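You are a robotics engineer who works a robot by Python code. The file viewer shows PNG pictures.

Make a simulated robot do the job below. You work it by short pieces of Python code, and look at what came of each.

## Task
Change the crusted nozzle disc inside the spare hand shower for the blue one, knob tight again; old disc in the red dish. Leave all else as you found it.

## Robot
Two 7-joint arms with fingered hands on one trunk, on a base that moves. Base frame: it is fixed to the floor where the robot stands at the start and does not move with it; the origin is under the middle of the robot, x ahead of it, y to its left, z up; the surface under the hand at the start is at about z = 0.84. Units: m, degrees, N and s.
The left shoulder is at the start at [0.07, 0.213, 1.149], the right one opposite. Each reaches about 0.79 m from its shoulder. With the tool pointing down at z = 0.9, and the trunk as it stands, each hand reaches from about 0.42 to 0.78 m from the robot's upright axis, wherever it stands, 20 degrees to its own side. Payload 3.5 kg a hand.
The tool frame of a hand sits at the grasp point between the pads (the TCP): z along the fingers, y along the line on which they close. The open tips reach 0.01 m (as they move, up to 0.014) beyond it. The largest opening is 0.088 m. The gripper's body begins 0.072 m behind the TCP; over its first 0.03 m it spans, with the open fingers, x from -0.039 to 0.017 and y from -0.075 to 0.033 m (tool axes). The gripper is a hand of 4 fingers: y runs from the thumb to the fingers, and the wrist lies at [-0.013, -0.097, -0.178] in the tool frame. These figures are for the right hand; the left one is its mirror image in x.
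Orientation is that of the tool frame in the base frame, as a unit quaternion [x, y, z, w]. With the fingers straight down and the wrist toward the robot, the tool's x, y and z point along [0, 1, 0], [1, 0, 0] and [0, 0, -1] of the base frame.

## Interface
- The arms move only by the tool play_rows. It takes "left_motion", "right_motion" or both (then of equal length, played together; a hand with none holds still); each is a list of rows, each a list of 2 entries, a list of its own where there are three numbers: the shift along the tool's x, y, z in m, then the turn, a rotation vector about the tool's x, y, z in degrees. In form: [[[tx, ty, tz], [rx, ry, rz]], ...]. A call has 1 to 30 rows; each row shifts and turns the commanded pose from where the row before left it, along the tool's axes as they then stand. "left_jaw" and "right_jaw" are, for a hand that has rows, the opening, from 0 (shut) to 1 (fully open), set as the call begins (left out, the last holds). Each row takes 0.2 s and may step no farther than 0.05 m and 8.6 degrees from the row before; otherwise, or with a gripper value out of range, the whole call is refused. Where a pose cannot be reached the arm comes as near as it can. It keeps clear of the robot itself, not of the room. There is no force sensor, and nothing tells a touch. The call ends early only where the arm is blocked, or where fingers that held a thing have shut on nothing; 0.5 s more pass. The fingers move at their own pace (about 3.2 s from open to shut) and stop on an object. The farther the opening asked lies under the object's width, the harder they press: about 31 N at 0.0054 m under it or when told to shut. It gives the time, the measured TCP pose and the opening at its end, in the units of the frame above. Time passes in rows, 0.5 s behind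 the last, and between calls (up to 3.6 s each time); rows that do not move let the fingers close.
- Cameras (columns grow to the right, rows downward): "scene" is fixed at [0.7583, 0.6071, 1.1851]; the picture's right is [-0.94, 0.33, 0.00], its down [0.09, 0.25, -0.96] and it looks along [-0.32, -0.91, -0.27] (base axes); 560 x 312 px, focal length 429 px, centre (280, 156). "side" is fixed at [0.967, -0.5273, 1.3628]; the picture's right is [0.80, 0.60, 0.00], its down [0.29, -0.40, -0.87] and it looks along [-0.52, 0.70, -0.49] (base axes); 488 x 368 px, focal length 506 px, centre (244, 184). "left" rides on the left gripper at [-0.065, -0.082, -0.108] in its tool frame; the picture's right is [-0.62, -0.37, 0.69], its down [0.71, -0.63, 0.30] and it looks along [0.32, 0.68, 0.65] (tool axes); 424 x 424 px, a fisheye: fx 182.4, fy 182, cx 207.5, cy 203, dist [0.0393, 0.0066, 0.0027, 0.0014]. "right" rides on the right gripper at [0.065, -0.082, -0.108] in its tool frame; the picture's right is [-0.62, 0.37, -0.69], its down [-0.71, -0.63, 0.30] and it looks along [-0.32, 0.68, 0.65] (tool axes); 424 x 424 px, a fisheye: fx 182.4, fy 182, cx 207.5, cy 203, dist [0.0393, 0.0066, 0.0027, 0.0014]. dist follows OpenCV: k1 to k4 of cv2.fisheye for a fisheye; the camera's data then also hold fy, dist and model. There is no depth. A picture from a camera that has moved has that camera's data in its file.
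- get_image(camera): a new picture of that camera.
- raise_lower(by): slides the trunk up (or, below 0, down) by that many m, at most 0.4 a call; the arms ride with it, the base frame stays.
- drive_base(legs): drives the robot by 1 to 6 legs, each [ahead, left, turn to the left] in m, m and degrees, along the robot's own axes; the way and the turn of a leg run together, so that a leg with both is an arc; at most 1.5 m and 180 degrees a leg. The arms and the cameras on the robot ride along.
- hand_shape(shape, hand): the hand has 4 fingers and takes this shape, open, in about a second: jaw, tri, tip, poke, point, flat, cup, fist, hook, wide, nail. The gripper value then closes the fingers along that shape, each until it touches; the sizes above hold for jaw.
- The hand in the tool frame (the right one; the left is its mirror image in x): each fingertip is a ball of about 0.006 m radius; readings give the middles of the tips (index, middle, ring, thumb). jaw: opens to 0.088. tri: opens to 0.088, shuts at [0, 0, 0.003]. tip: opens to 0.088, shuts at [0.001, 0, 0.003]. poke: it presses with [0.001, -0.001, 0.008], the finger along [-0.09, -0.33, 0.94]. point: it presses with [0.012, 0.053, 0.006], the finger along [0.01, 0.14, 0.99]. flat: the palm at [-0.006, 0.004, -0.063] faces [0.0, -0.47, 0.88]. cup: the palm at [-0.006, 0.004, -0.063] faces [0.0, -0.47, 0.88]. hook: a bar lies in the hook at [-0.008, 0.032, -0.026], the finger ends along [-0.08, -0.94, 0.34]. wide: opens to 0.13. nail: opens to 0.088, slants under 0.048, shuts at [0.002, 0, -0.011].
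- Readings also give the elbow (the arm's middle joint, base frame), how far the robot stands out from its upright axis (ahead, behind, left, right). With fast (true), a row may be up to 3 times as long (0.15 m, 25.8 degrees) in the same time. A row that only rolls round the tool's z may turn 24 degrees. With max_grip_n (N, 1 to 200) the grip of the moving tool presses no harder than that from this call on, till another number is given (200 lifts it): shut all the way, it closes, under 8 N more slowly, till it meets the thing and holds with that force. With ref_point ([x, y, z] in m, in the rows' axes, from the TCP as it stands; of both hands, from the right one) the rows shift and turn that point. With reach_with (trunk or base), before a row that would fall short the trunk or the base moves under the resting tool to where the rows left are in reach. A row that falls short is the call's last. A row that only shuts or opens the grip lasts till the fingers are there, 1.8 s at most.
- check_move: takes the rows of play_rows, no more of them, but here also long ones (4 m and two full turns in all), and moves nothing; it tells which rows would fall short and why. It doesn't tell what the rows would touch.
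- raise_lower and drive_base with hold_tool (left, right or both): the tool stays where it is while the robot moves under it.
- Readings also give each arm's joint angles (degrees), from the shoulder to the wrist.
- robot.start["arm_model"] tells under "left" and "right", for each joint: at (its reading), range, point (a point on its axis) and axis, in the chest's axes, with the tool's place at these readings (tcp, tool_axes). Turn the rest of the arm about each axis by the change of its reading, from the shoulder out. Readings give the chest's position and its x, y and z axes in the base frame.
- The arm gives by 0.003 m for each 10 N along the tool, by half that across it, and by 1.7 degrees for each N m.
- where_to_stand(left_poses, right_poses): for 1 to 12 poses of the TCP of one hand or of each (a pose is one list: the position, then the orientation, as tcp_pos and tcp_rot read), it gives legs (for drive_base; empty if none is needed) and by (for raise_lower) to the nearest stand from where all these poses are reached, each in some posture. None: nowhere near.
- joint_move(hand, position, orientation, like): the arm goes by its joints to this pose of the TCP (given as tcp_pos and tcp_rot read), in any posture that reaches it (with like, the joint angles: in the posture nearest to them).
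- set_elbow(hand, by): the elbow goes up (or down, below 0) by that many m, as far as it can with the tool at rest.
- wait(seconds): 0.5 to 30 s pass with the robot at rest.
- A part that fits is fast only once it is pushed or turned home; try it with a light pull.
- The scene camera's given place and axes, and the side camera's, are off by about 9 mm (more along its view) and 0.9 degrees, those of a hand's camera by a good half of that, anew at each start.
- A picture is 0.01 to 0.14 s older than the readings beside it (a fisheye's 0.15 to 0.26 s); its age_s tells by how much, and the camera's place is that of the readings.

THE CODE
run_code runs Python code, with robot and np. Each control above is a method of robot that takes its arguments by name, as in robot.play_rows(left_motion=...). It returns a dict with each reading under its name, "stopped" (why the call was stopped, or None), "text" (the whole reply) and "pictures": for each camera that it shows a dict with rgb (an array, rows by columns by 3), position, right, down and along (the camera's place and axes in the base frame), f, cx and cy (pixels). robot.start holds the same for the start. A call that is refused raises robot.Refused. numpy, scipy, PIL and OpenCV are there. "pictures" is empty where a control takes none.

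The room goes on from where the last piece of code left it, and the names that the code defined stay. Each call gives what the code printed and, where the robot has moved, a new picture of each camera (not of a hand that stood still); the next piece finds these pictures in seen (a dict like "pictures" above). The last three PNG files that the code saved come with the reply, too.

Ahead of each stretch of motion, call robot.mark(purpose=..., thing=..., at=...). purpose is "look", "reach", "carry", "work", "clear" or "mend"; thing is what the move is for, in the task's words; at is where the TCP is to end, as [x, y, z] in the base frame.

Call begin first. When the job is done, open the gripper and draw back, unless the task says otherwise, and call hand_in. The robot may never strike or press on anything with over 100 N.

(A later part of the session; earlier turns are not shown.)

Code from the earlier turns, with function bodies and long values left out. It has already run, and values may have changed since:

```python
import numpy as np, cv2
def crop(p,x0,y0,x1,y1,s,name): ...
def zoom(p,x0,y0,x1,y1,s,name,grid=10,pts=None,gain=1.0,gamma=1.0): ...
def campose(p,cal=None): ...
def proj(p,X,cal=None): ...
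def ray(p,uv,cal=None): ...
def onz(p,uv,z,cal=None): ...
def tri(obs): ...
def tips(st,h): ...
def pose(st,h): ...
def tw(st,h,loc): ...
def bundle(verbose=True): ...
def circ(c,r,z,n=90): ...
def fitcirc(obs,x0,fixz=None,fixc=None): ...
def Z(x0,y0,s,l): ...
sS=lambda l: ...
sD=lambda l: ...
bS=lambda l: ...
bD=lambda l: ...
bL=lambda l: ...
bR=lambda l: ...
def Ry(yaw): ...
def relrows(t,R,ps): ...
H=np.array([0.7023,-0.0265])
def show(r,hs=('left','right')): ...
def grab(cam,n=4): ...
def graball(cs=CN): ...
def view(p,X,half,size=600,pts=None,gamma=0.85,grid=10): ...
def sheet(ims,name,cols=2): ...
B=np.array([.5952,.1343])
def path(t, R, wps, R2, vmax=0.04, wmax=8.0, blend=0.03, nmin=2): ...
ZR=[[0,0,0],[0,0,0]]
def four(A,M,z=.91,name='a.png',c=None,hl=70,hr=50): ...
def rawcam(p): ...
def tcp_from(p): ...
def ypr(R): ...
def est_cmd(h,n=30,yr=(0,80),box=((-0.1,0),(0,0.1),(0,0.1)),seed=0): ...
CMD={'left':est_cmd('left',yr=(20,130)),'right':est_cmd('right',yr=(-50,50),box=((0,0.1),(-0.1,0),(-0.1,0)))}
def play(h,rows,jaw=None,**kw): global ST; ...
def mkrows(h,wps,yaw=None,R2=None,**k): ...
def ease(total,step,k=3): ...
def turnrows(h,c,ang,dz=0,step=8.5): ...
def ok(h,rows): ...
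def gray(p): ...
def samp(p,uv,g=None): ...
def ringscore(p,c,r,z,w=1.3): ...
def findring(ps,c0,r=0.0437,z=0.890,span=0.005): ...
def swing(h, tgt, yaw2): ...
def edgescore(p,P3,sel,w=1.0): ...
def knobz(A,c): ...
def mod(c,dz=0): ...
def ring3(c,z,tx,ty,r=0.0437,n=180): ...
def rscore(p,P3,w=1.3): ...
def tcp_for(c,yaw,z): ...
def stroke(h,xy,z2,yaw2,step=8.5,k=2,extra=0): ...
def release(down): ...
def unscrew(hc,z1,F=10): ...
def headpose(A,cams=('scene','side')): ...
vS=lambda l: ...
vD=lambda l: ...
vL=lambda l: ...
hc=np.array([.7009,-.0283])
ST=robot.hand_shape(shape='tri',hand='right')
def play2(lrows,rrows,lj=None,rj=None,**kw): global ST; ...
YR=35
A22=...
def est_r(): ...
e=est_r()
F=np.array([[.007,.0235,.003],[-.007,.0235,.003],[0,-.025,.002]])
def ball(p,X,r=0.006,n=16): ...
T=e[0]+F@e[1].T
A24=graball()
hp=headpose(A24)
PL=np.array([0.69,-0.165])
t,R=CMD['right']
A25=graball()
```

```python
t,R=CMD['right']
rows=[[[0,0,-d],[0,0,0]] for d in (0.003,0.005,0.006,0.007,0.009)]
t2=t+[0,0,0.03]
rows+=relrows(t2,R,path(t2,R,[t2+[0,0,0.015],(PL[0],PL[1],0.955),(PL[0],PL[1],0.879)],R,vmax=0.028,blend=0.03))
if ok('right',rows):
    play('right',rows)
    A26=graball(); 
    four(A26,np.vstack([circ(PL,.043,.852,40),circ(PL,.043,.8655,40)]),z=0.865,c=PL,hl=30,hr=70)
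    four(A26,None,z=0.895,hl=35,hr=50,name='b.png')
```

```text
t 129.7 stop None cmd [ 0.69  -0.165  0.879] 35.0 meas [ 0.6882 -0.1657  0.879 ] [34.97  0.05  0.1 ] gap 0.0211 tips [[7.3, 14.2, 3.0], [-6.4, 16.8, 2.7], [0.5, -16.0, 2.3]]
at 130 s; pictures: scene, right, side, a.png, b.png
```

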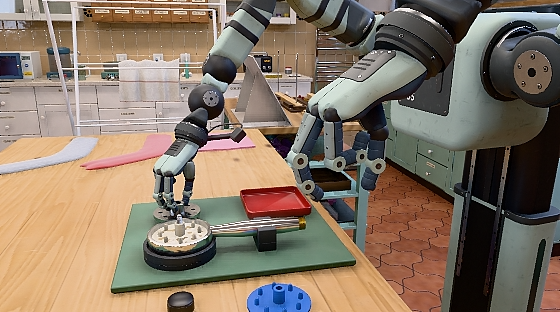

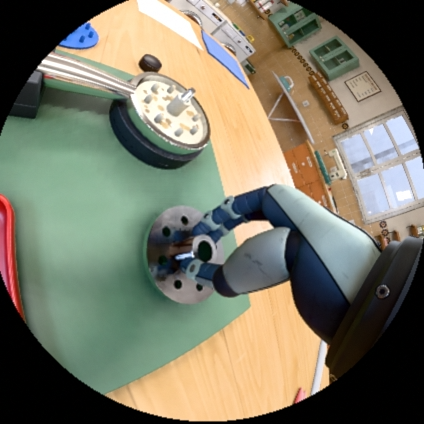

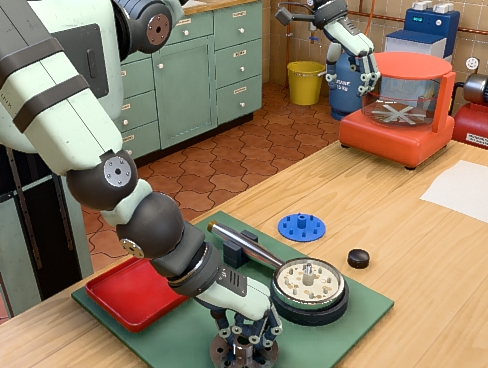

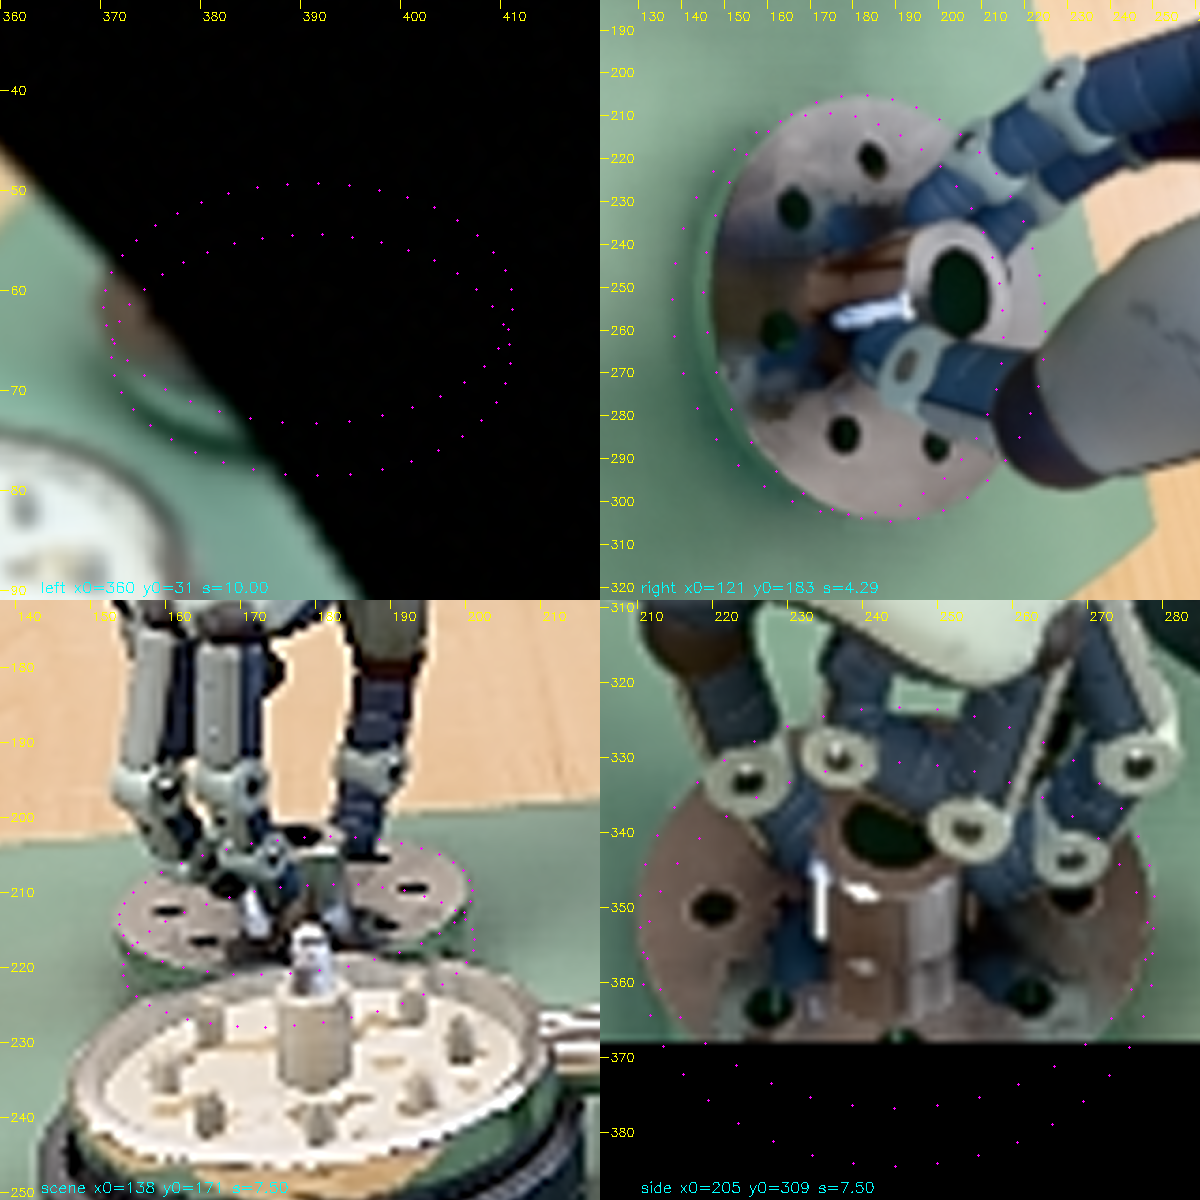

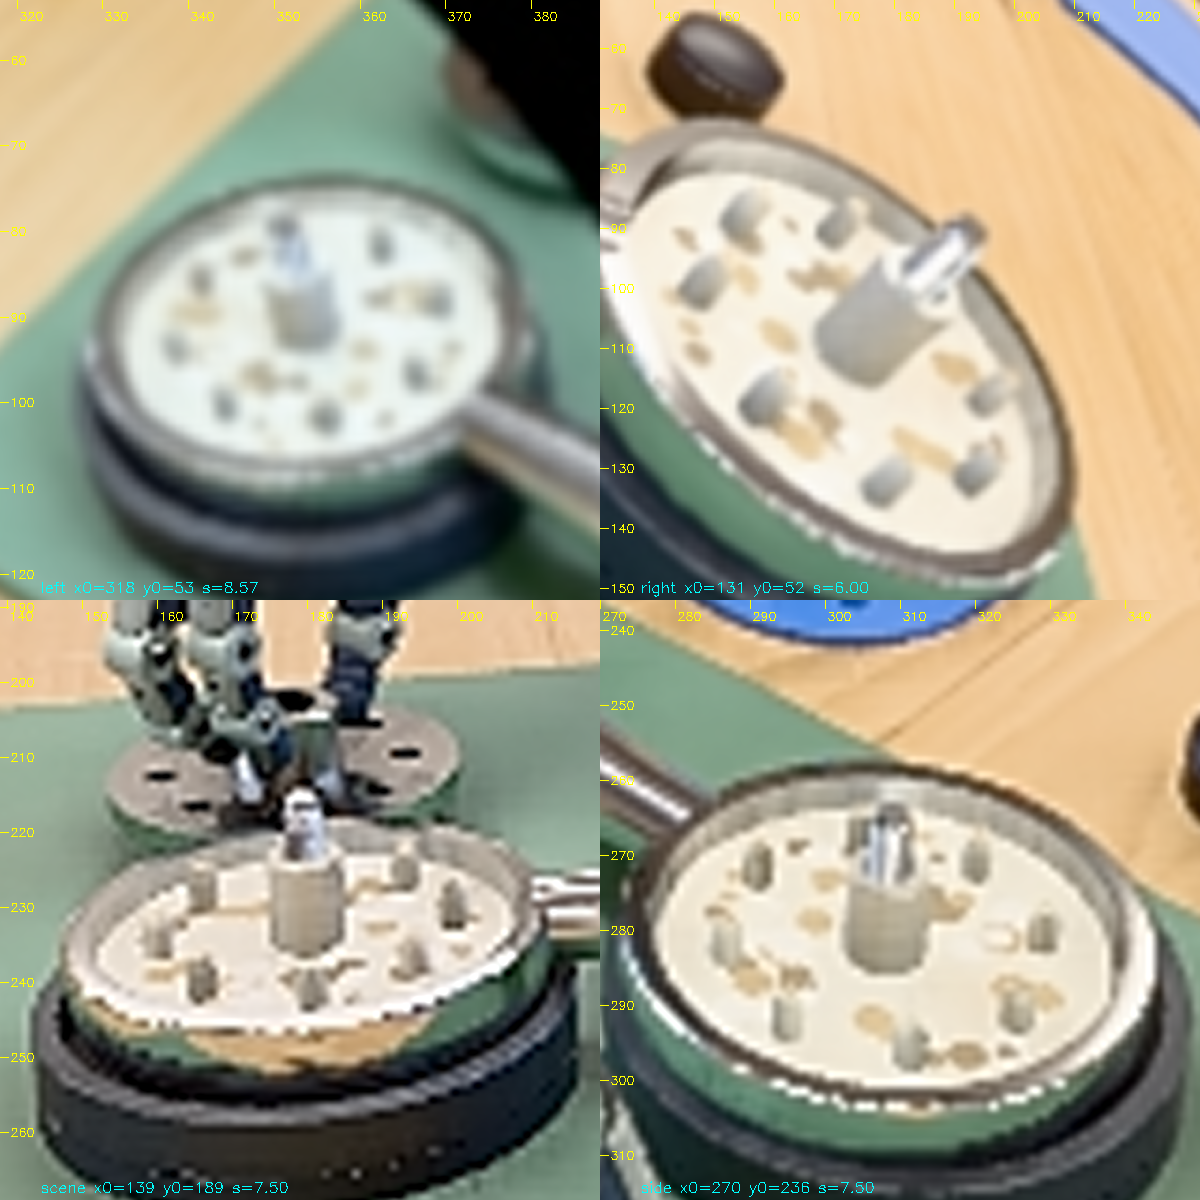

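```python
play('right',[[[0,0,d],[0,0,0]] for d in (0.003,0.003,0.002)])
A27=graball(('right','side'))
robot.mark(purpose='clear',thing='face plate of the hand shower',at=[*PL,0.93])
play('right',[ZR],jaw=0.38)
A28=graball(('right','side')); PLcmd=CMD['right'][0].copy()
robot.mark(purpose='reach',thing='crusted nozzle disc',at=[0.7005,-0.028,0.9015])
rows=mkrows('right',[(PL[0],PL[1],0.945),(0.7000,-0.0281,0.95),(0.7000,-0.0281,0.93)],yaw=YR,vmax=0.035,blend=0.04)
if ok('right',rows):
    play('right',rows)
    A29=graball()
    def dmod(c,z,a0=38.5):
        a=np.radians(a0+45*np.arange(8))
        return np.vstack([circ(c,.0425,z,48),circ(c,.008,z+.020,14),np.c_[c[0]+.03*np.cos(a),c[1]+.03*np.sin(a),np.full(8,z+.010)]])
    four(A29,np.vstack([dmod(hc,.8845),circ(hc,.003,.916,8),circ(hc,.0442,.8897,48)]),z=0.9,hl=35,hr=60)
    sheet([view(A[c],[*PL,.86],hf,400) for c,hf in (('right',60),('side',40)) for A in (A26,A27,A28)],'b.png',3)
```

```text
t 130.8 stop None cmd [ 0.69  -0.165  0.871] 35.0 meas [ 0.6899 -0.1649  0.8722] [34.97 -0.1   0.05] gap 0.0212 tips [[7.3, 14.2, 3.0], [-7.1, 16.8, 2.1], [0.5, -16.0, 2.3]]
t 132.1 stop None cmd [ 0.69  -0.165  0.871] 35.0 meas [ 0.6906 -0.1653  0.8707] [34.97  0.05  0.1 ] gap 0.0341 tips [[7.3, 22.5, 2.6], [-7.2, 23.3, 3.3], [0.4, -22.6, 2.3]]
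t 134.3 stop None cmd [ 0.7    -0.0281  0.93  ] 35.0 meas [ 0.7009 -0.0267  0.9291] [34.97  0.2  -0.11] gap 0.0346 tips [[7.3, 22.5, 2.6], [-7.2, 23.3, 3.3], [-0.4, -24.2, 2.0]]
at 134 s; pictures: scene, right, side, a.png, b.png
```

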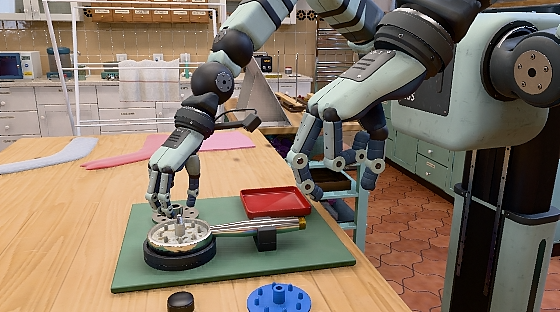

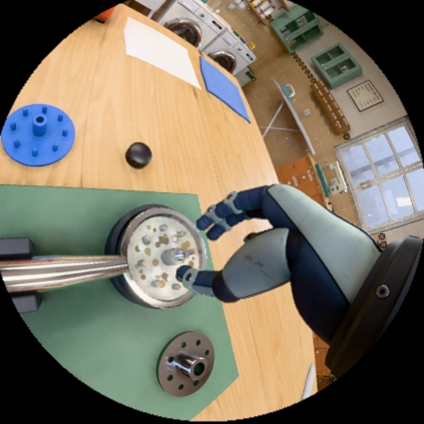

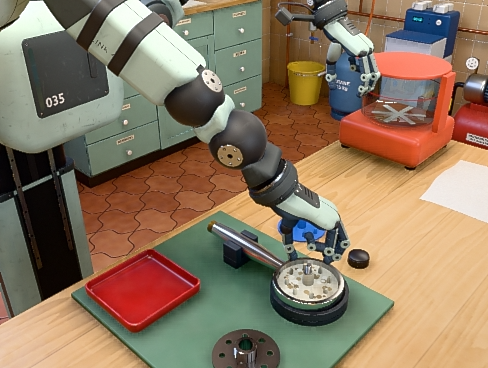

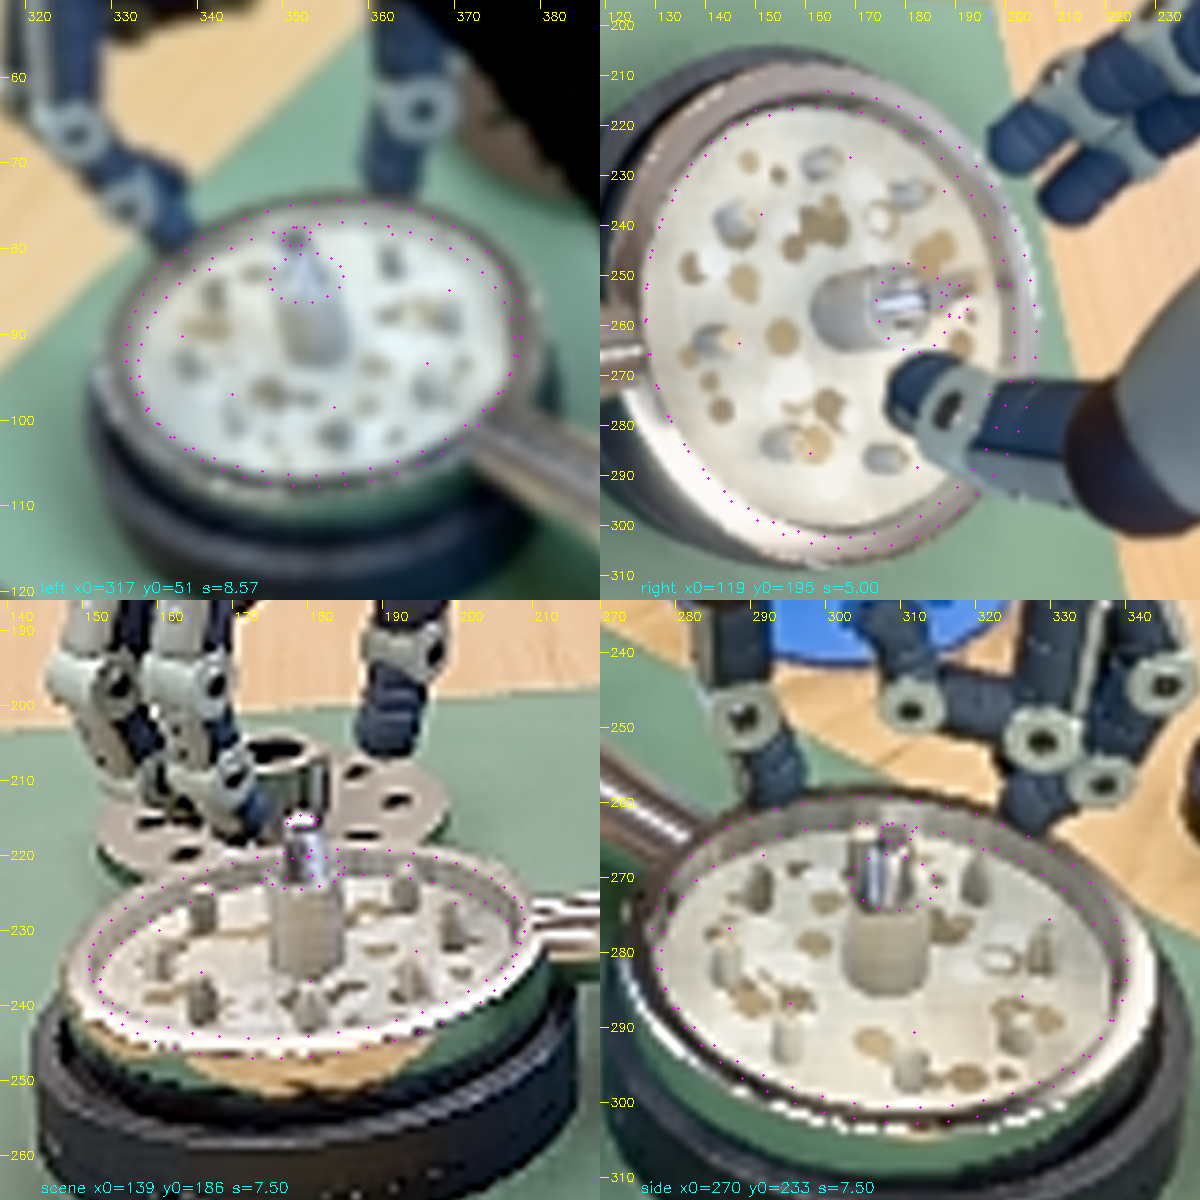

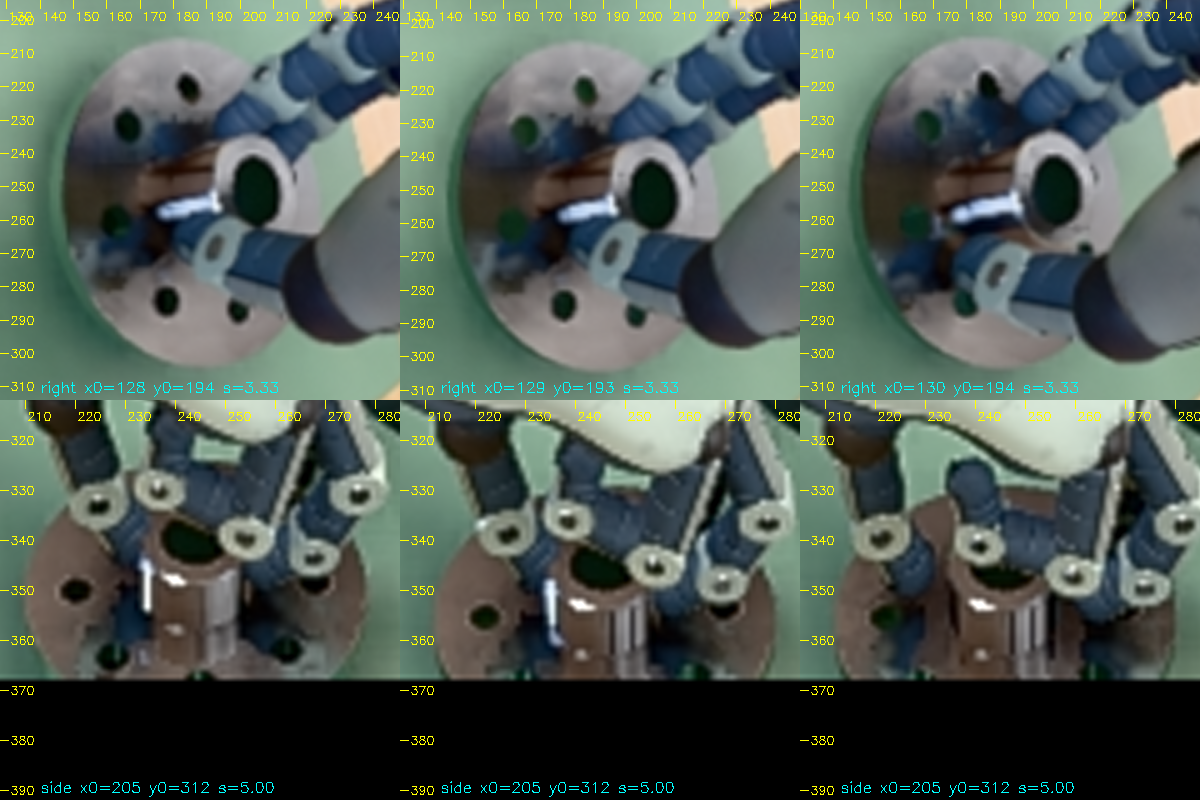

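```python
play('right',mkrows('right',[(0.7000,-0.0283,0.8995)],yaw=YR,vmax=0.01),jaw=0.28)
A30=graball(('right','scene','side'))
play('right',[ZR],jaw=0.0,max_grip_n=8)
A31=graball(); print(tcp_from(A31['right'])[0])
four(A31,None,z=0.9,hl=35,hr=60)
sheet([view(A[c],[*hc,.895],hf,400) for A in (A30,A31) for c,hf in (('right',40),('scene',25),('side',25))],'b.png',3)
```

```text
t 135.8 stop None cmd [ 0.7    -0.0283  0.8995] 35.0 meas [ 0.6992 -0.0288  0.8997] [34.97  0.1  -0.05] gap 0.0234 tips [[7.3, 18.0, 3.3], [-6.9, 17.8, 3.4], [-0.2, -19.5, 3.2]]
t 137.3 stop None cmd [ 0.7    -0.0283  0.8995] 35.0 meas [ 0.699  -0.0286  0.8998] [34.97  0.1  -0.05] gap 0.0068 tips [[7.8, 7.3, 3.0], [-6.6, 10.8, 3.0], [1.0, -10.3, 3.2]]
[ 0.6985 -0.0274  0.8988]
at 137 s; pictures: scene, right, side, a.png, b.png
```

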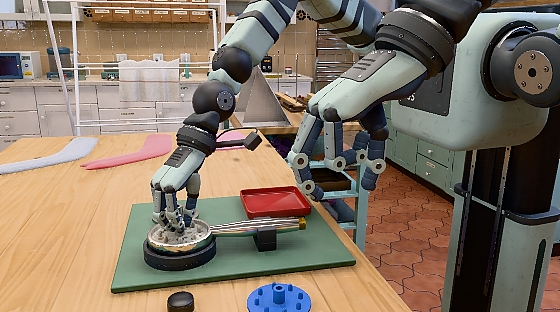

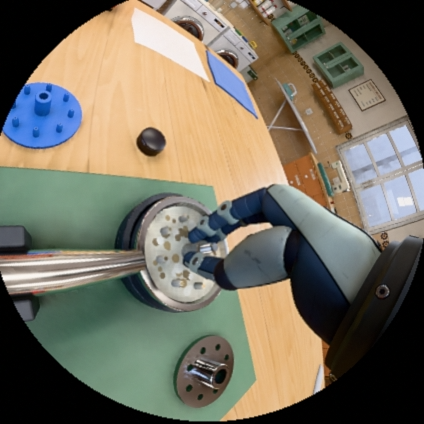

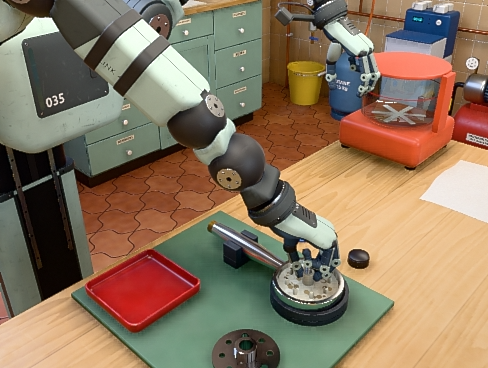

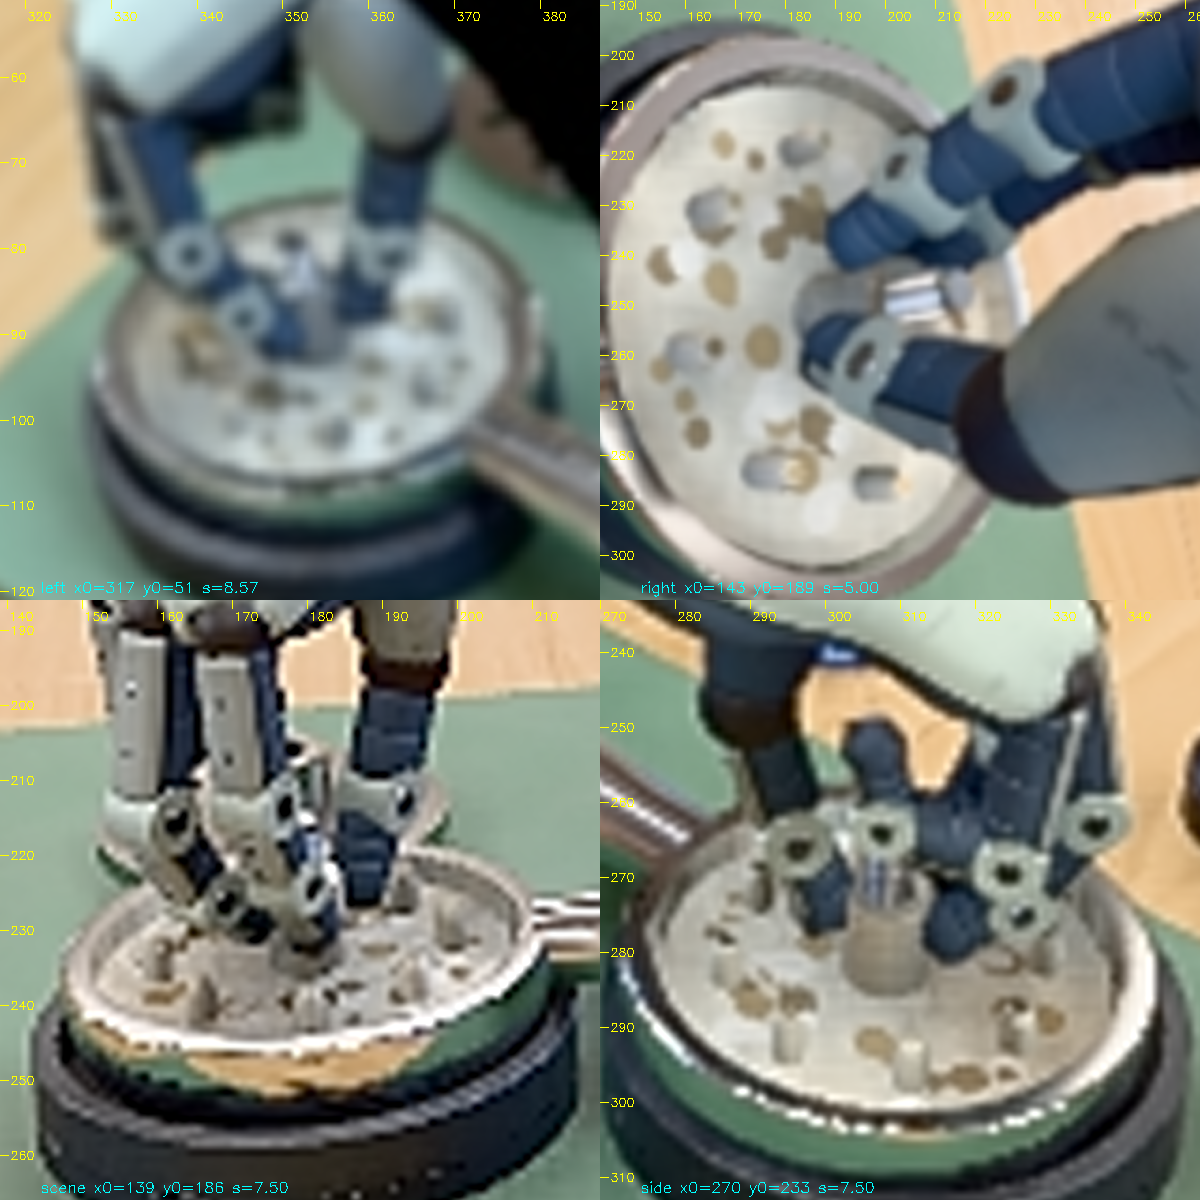

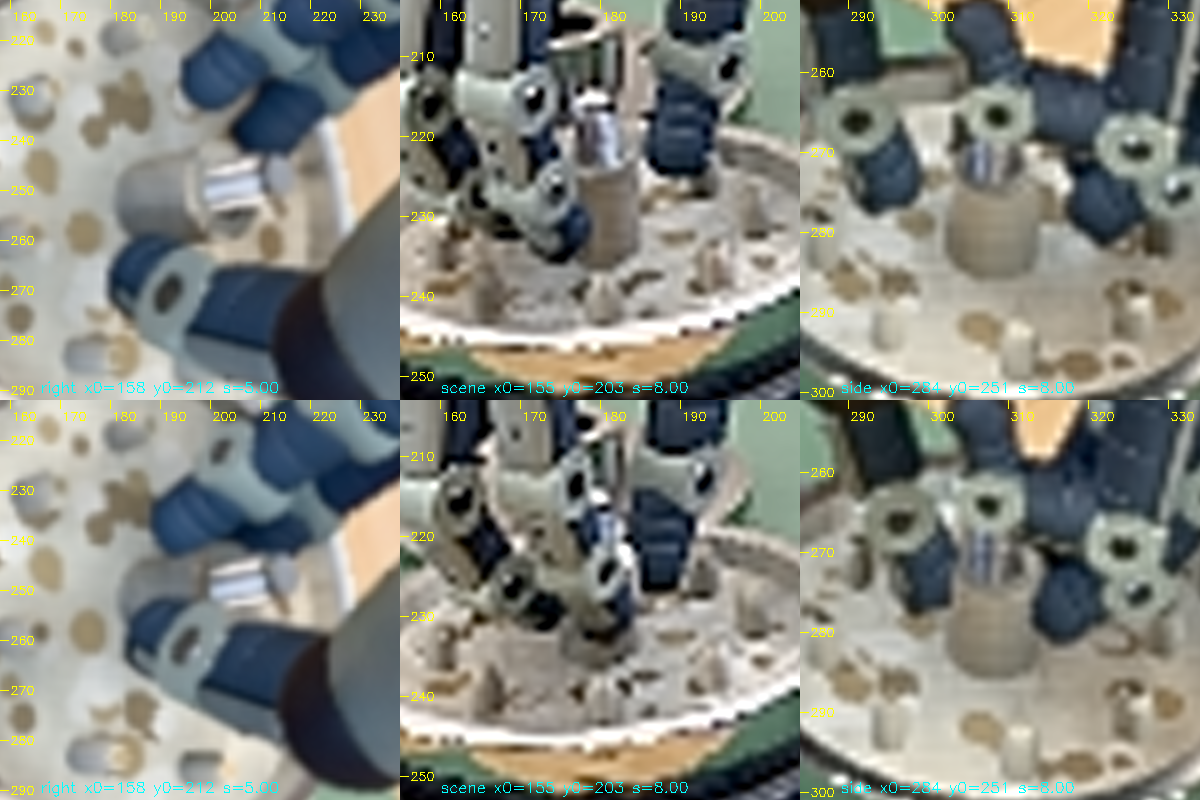

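```python
DI=np.array([0.501,-0.158])
robot.mark(purpose='carry',thing='crusted nozzle disc',at=[*DI,0.876])
t,R=CMD['right']
play('right',mkrows('right',[t+[0,0,0.012]],vmax=0.004))
A32=graball(); four(A32,None,z=0.9,hl=35,hr=60)
```

```text
t 138.8 stop None cmd [ 0.7    -0.0283  0.9115] 35.0 meas [ 0.7    -0.028   0.9109] [34.82  0.1  -0.05] gap 0.0068 tips [[7.8, 7.3, 3.0], [-8.1, 11.1, 4.1], [1.1, -9.6, 2.5]]
at 139 s; pictures: scene, right, side, a.png
```

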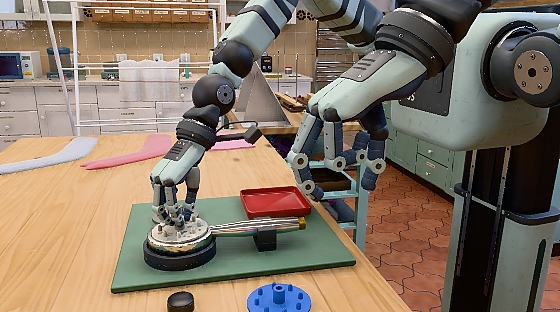

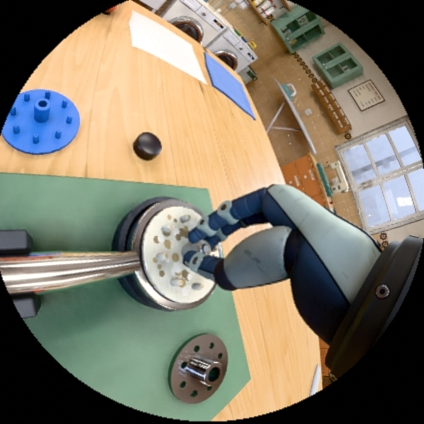

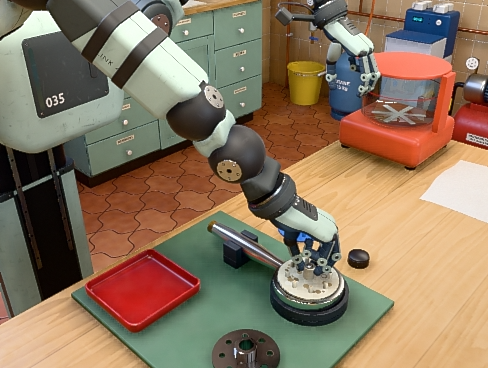

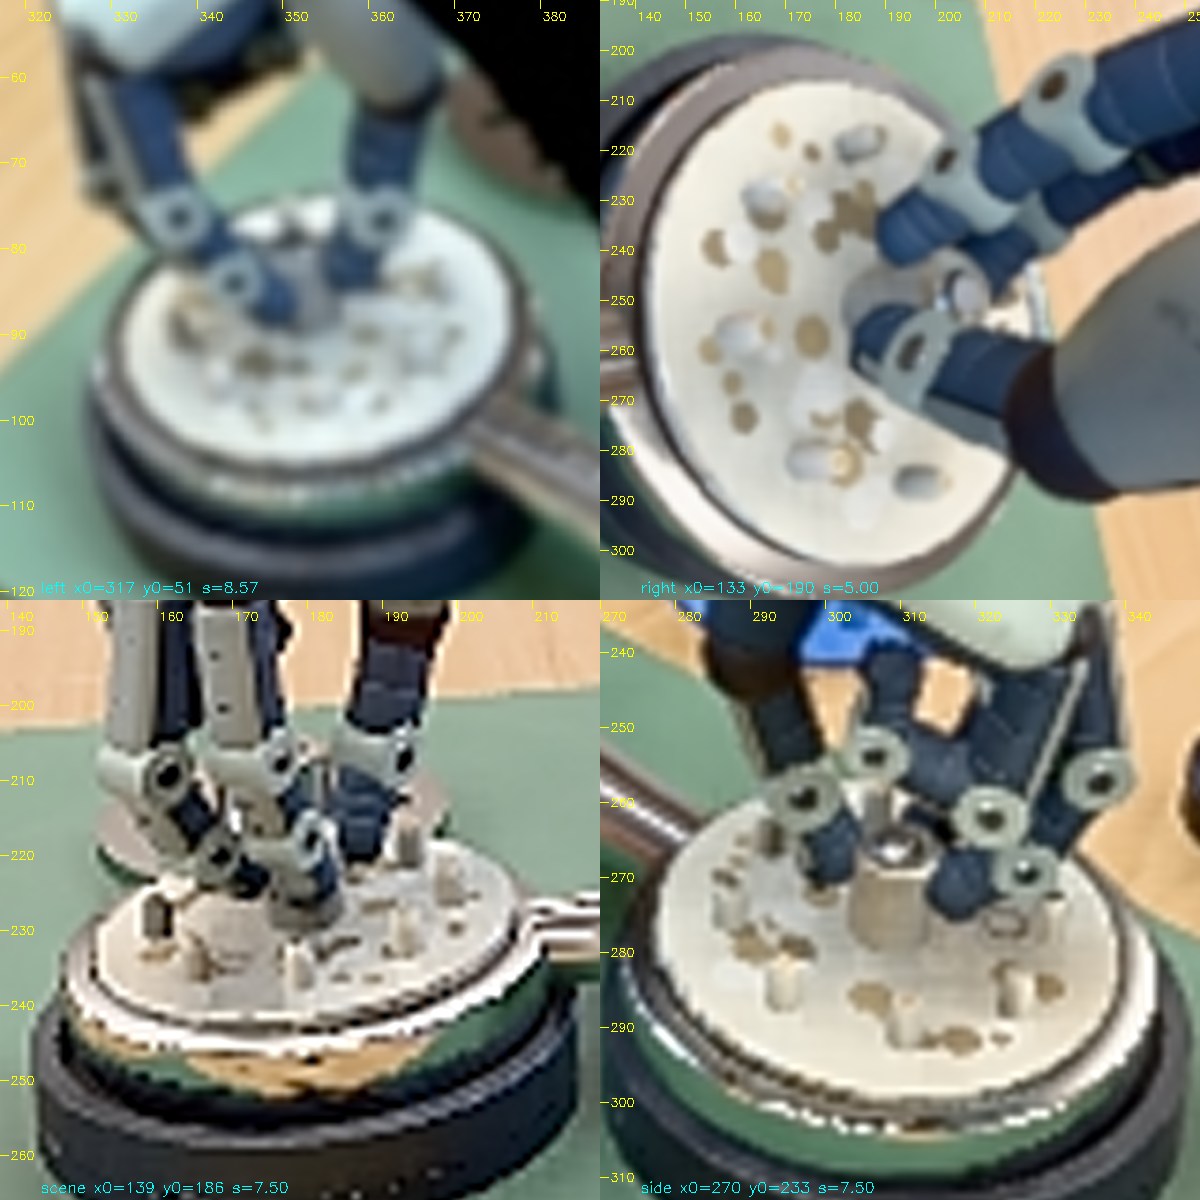

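```python
t,R=CMD['right']
rows=[[[0,0,-d],[0,0,0]] for d in (0.003,0.005,0.006,0.007,0.009)]
t2=t+[0,0,0.03]
rows+=relrows(t2,R,path(t2,R,[t2+[0,0,0.016],(DI[0],DI[1],0.945),(DI[0],DI[1],0.88)],R,vmax=0.03,blend=0.035))+[[[0,0,0.003],[0,0,0]],[[0,0,0.0015],[0,0,0]]]
if ok('right',rows):
    play('right',rows)
    A33=graball(); 
    four(A33,circ(DI,.0425,.8585,40),z=0.865,c=DI,hl=30,hr=90)
    four(A33,None,z=0.895,hl=35,hr=40,name='b.png')
```

```text
t 143.1 stop None cmd [ 0.501  -0.158   0.8755] 35.0 meas [ 0.5022 -0.1567  0.878 ] [34.97 -0.15 -0.05] gap 0.0073 tips [[7.2, 7.2, 2.7], [-6.6, 11.5, 3.2], [0.0, -10.3, 1.3]]
at 143 s; pictures: scene, right, side, a.png, b.png
```

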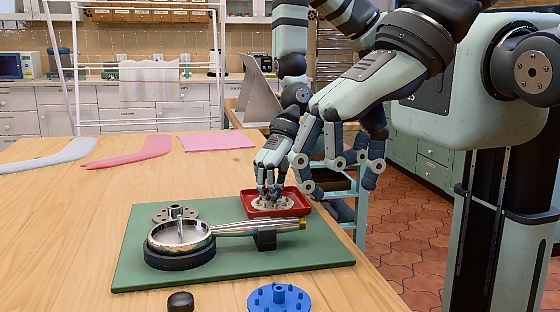

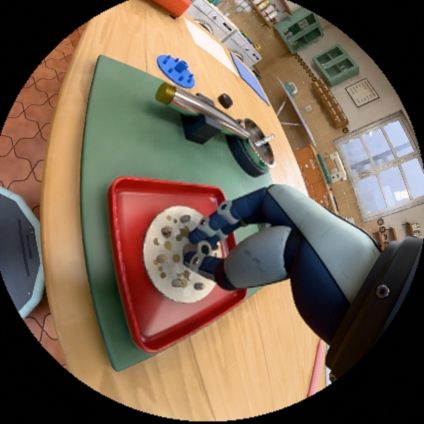

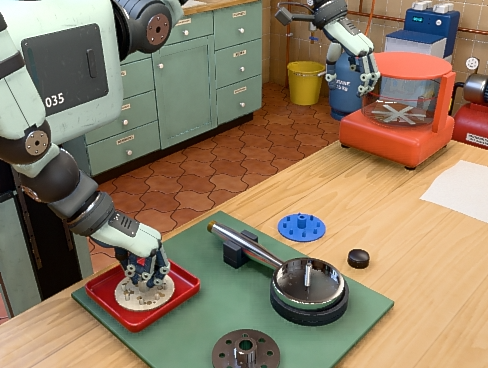

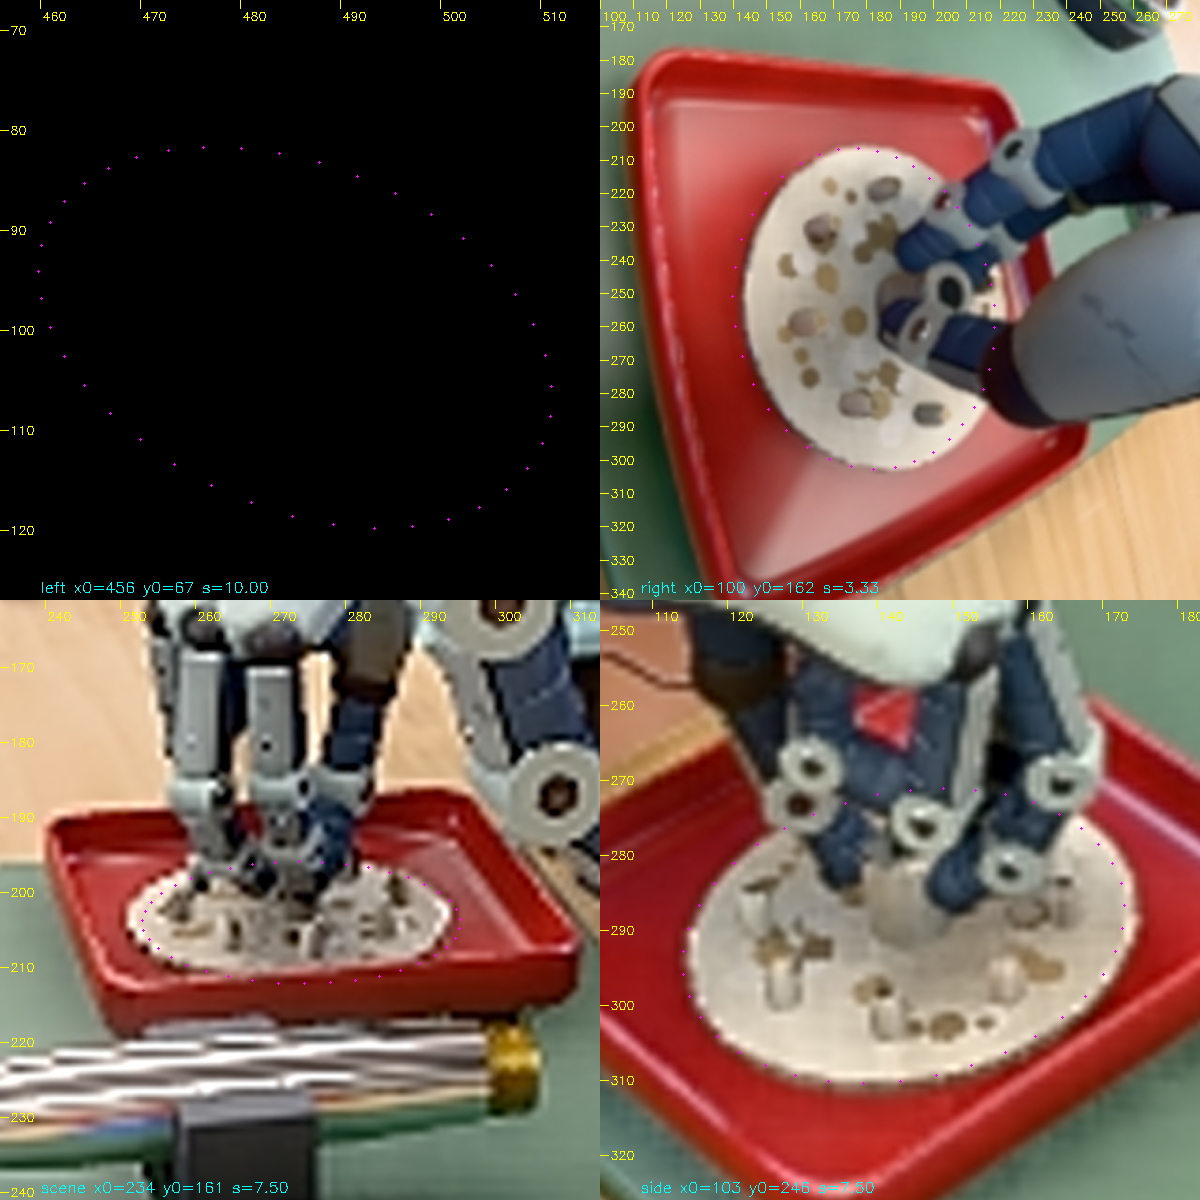

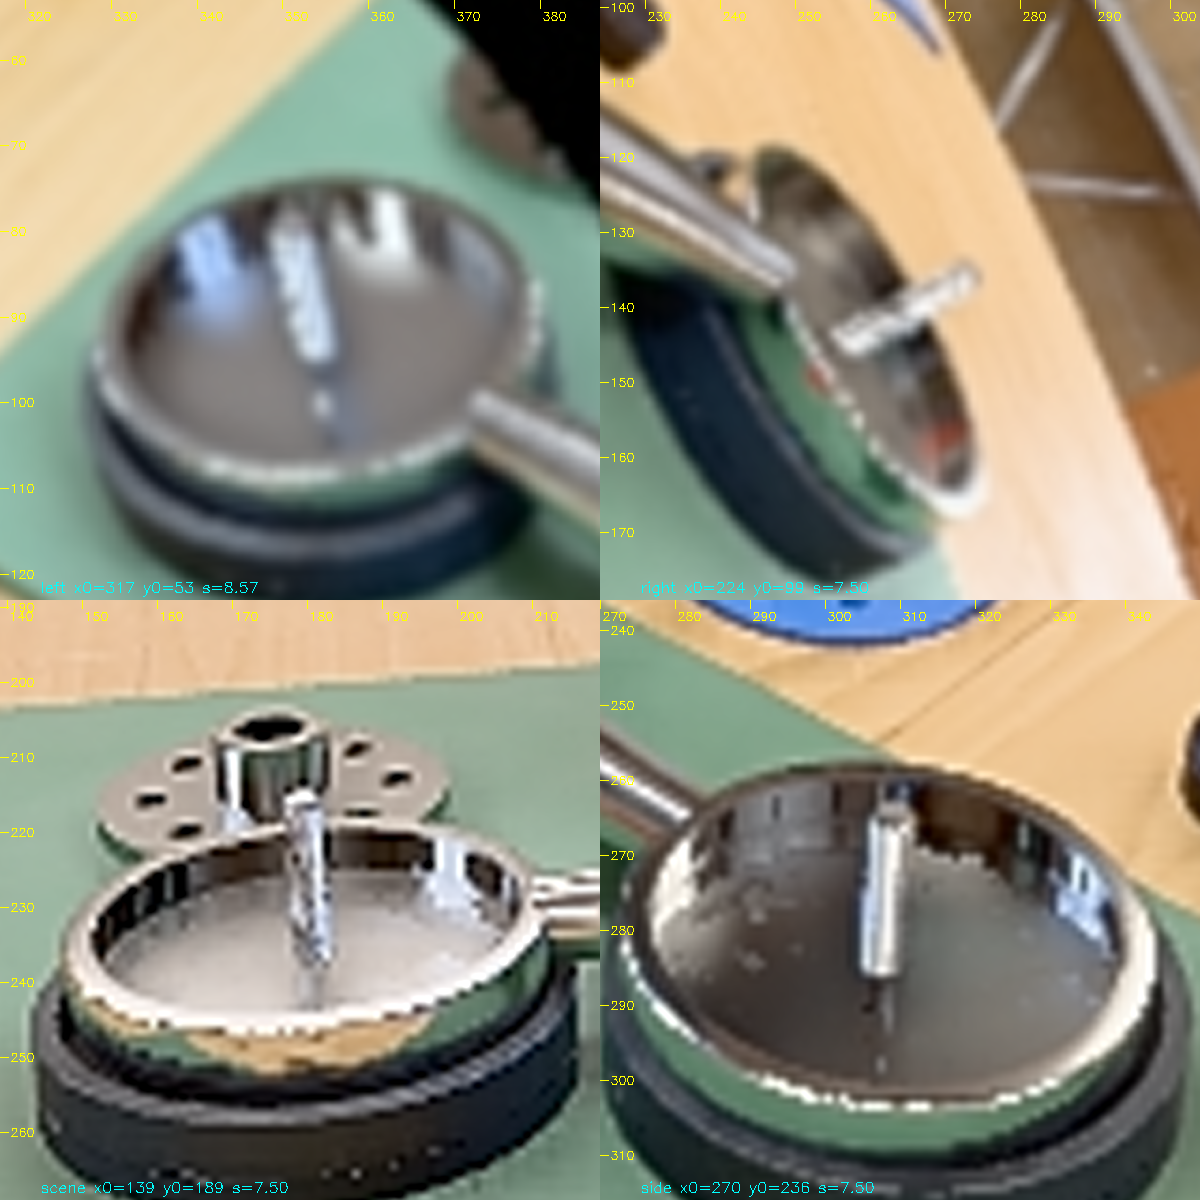

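```python
robot.mark(purpose='clear',thing='crusted nozzle disc',at=[*DI,0.93])
play('right',[[[0,0,0.0012],[0,0,0]],ZR,ZR],jaw=0.30)
robot.mark(purpose='reach',thing='blue nozzle disc',at=[*B,0.863])
rows=mkrows('right',[(DI[0],DI[1],0.945),(B[0],B[1],0.945),(B[0],B[1],0.887)],yaw=YR,vmax=0.04,blend=0.04)
if ST['right_finger_gap']>0.02 and ok('right',rows):
    play('right',rows); print(ST['right_joint angles'])
    A34=graball(); print(tcp_from(A34['right'])[0]); e=est_cmd('right',yr=(-10,40),box=((0,0.05),(-0.15,0),(0,0.05)))
    T=e[0]+np.array(ST['right_fingertips'])[[0,1,3]]@e[1].T
    sheet([view(A34[c],[*B,.868],hf,pts=np.vstack([ball(A34[c],x) for x in T]+[dmod(B,.8458)])) for c,hf in (('left',35),('right',55),('scene',40),('side',35))],'a.png')
```

```text
t 144.1 stop None cmd [ 0.501  -0.158   0.8743] 35.0 meas [ 0.5018 -0.1584  0.8747] [35.08  0.15  0.05] gap 0.0187 tips [[7.5, 14.4, 2.9], [-6.6, 16.6, 2.9], [0.5, -17.0, 3.0]]
at 144 s; pictures: scene, right, side
```

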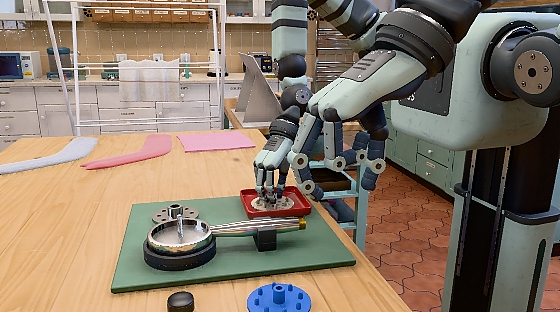

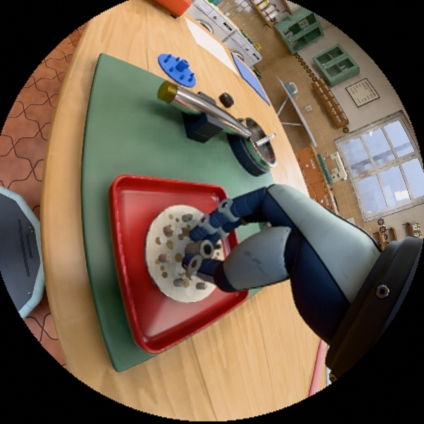

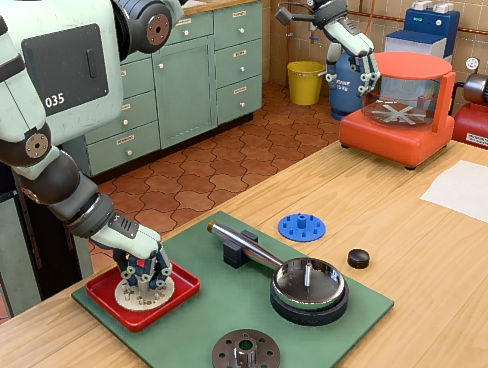

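```python
if ok('right',rows):
    play('right',rows); print(ST['right_joint angles'])
    A34=graball(); print(tcp_from(A34['right'])[0]); e=est_cmd('right',yr=(-10,40),box=((0,0.05),(-0.15,0),(0,0.05)))
    T=e[0]+np.array(ST['right_fingertips'])[[0,1,3]]@e[1].T
    sheet([view(A34[c],[*B,.868],hf,pts=np.vstack([ball(A34[c],x) for x in T]+[dmod(B,.8458)])) for c,hf in (('left',35),('right',55),('scene',40),('side',35))],'a.png')
```

```text
t 147.2 stop None cmd [0.5952 0.1343 0.887 ] 35.0 meas [0.5942 0.1361 0.8871] [35.08  0.15  0.05] gap 0.0264 tips [[7.9, 19.2, 2.7], [-7.2, 18.7, 3.1], [0.2, -19.7, 2.8]]
[113.3, -19.2, 55.9, 82.5, 38.1, 8.3, -18.3]
[0.5907 0.1353 0.8873]
right 30 [0.5955 0.1341 0.8869] [34.99 -0.02 -0.03] rms 0.934638862168246 
 [[ 0.0081  0.0191  0.003 ]
 [-0.0069  0.0191  0.003 ]
 [-0.0208 -0.0059 -0.0471]
 [ 0.0001 -0.0199  0.0028]]
at 147 s; pictures: scene, right, side, a.png
```

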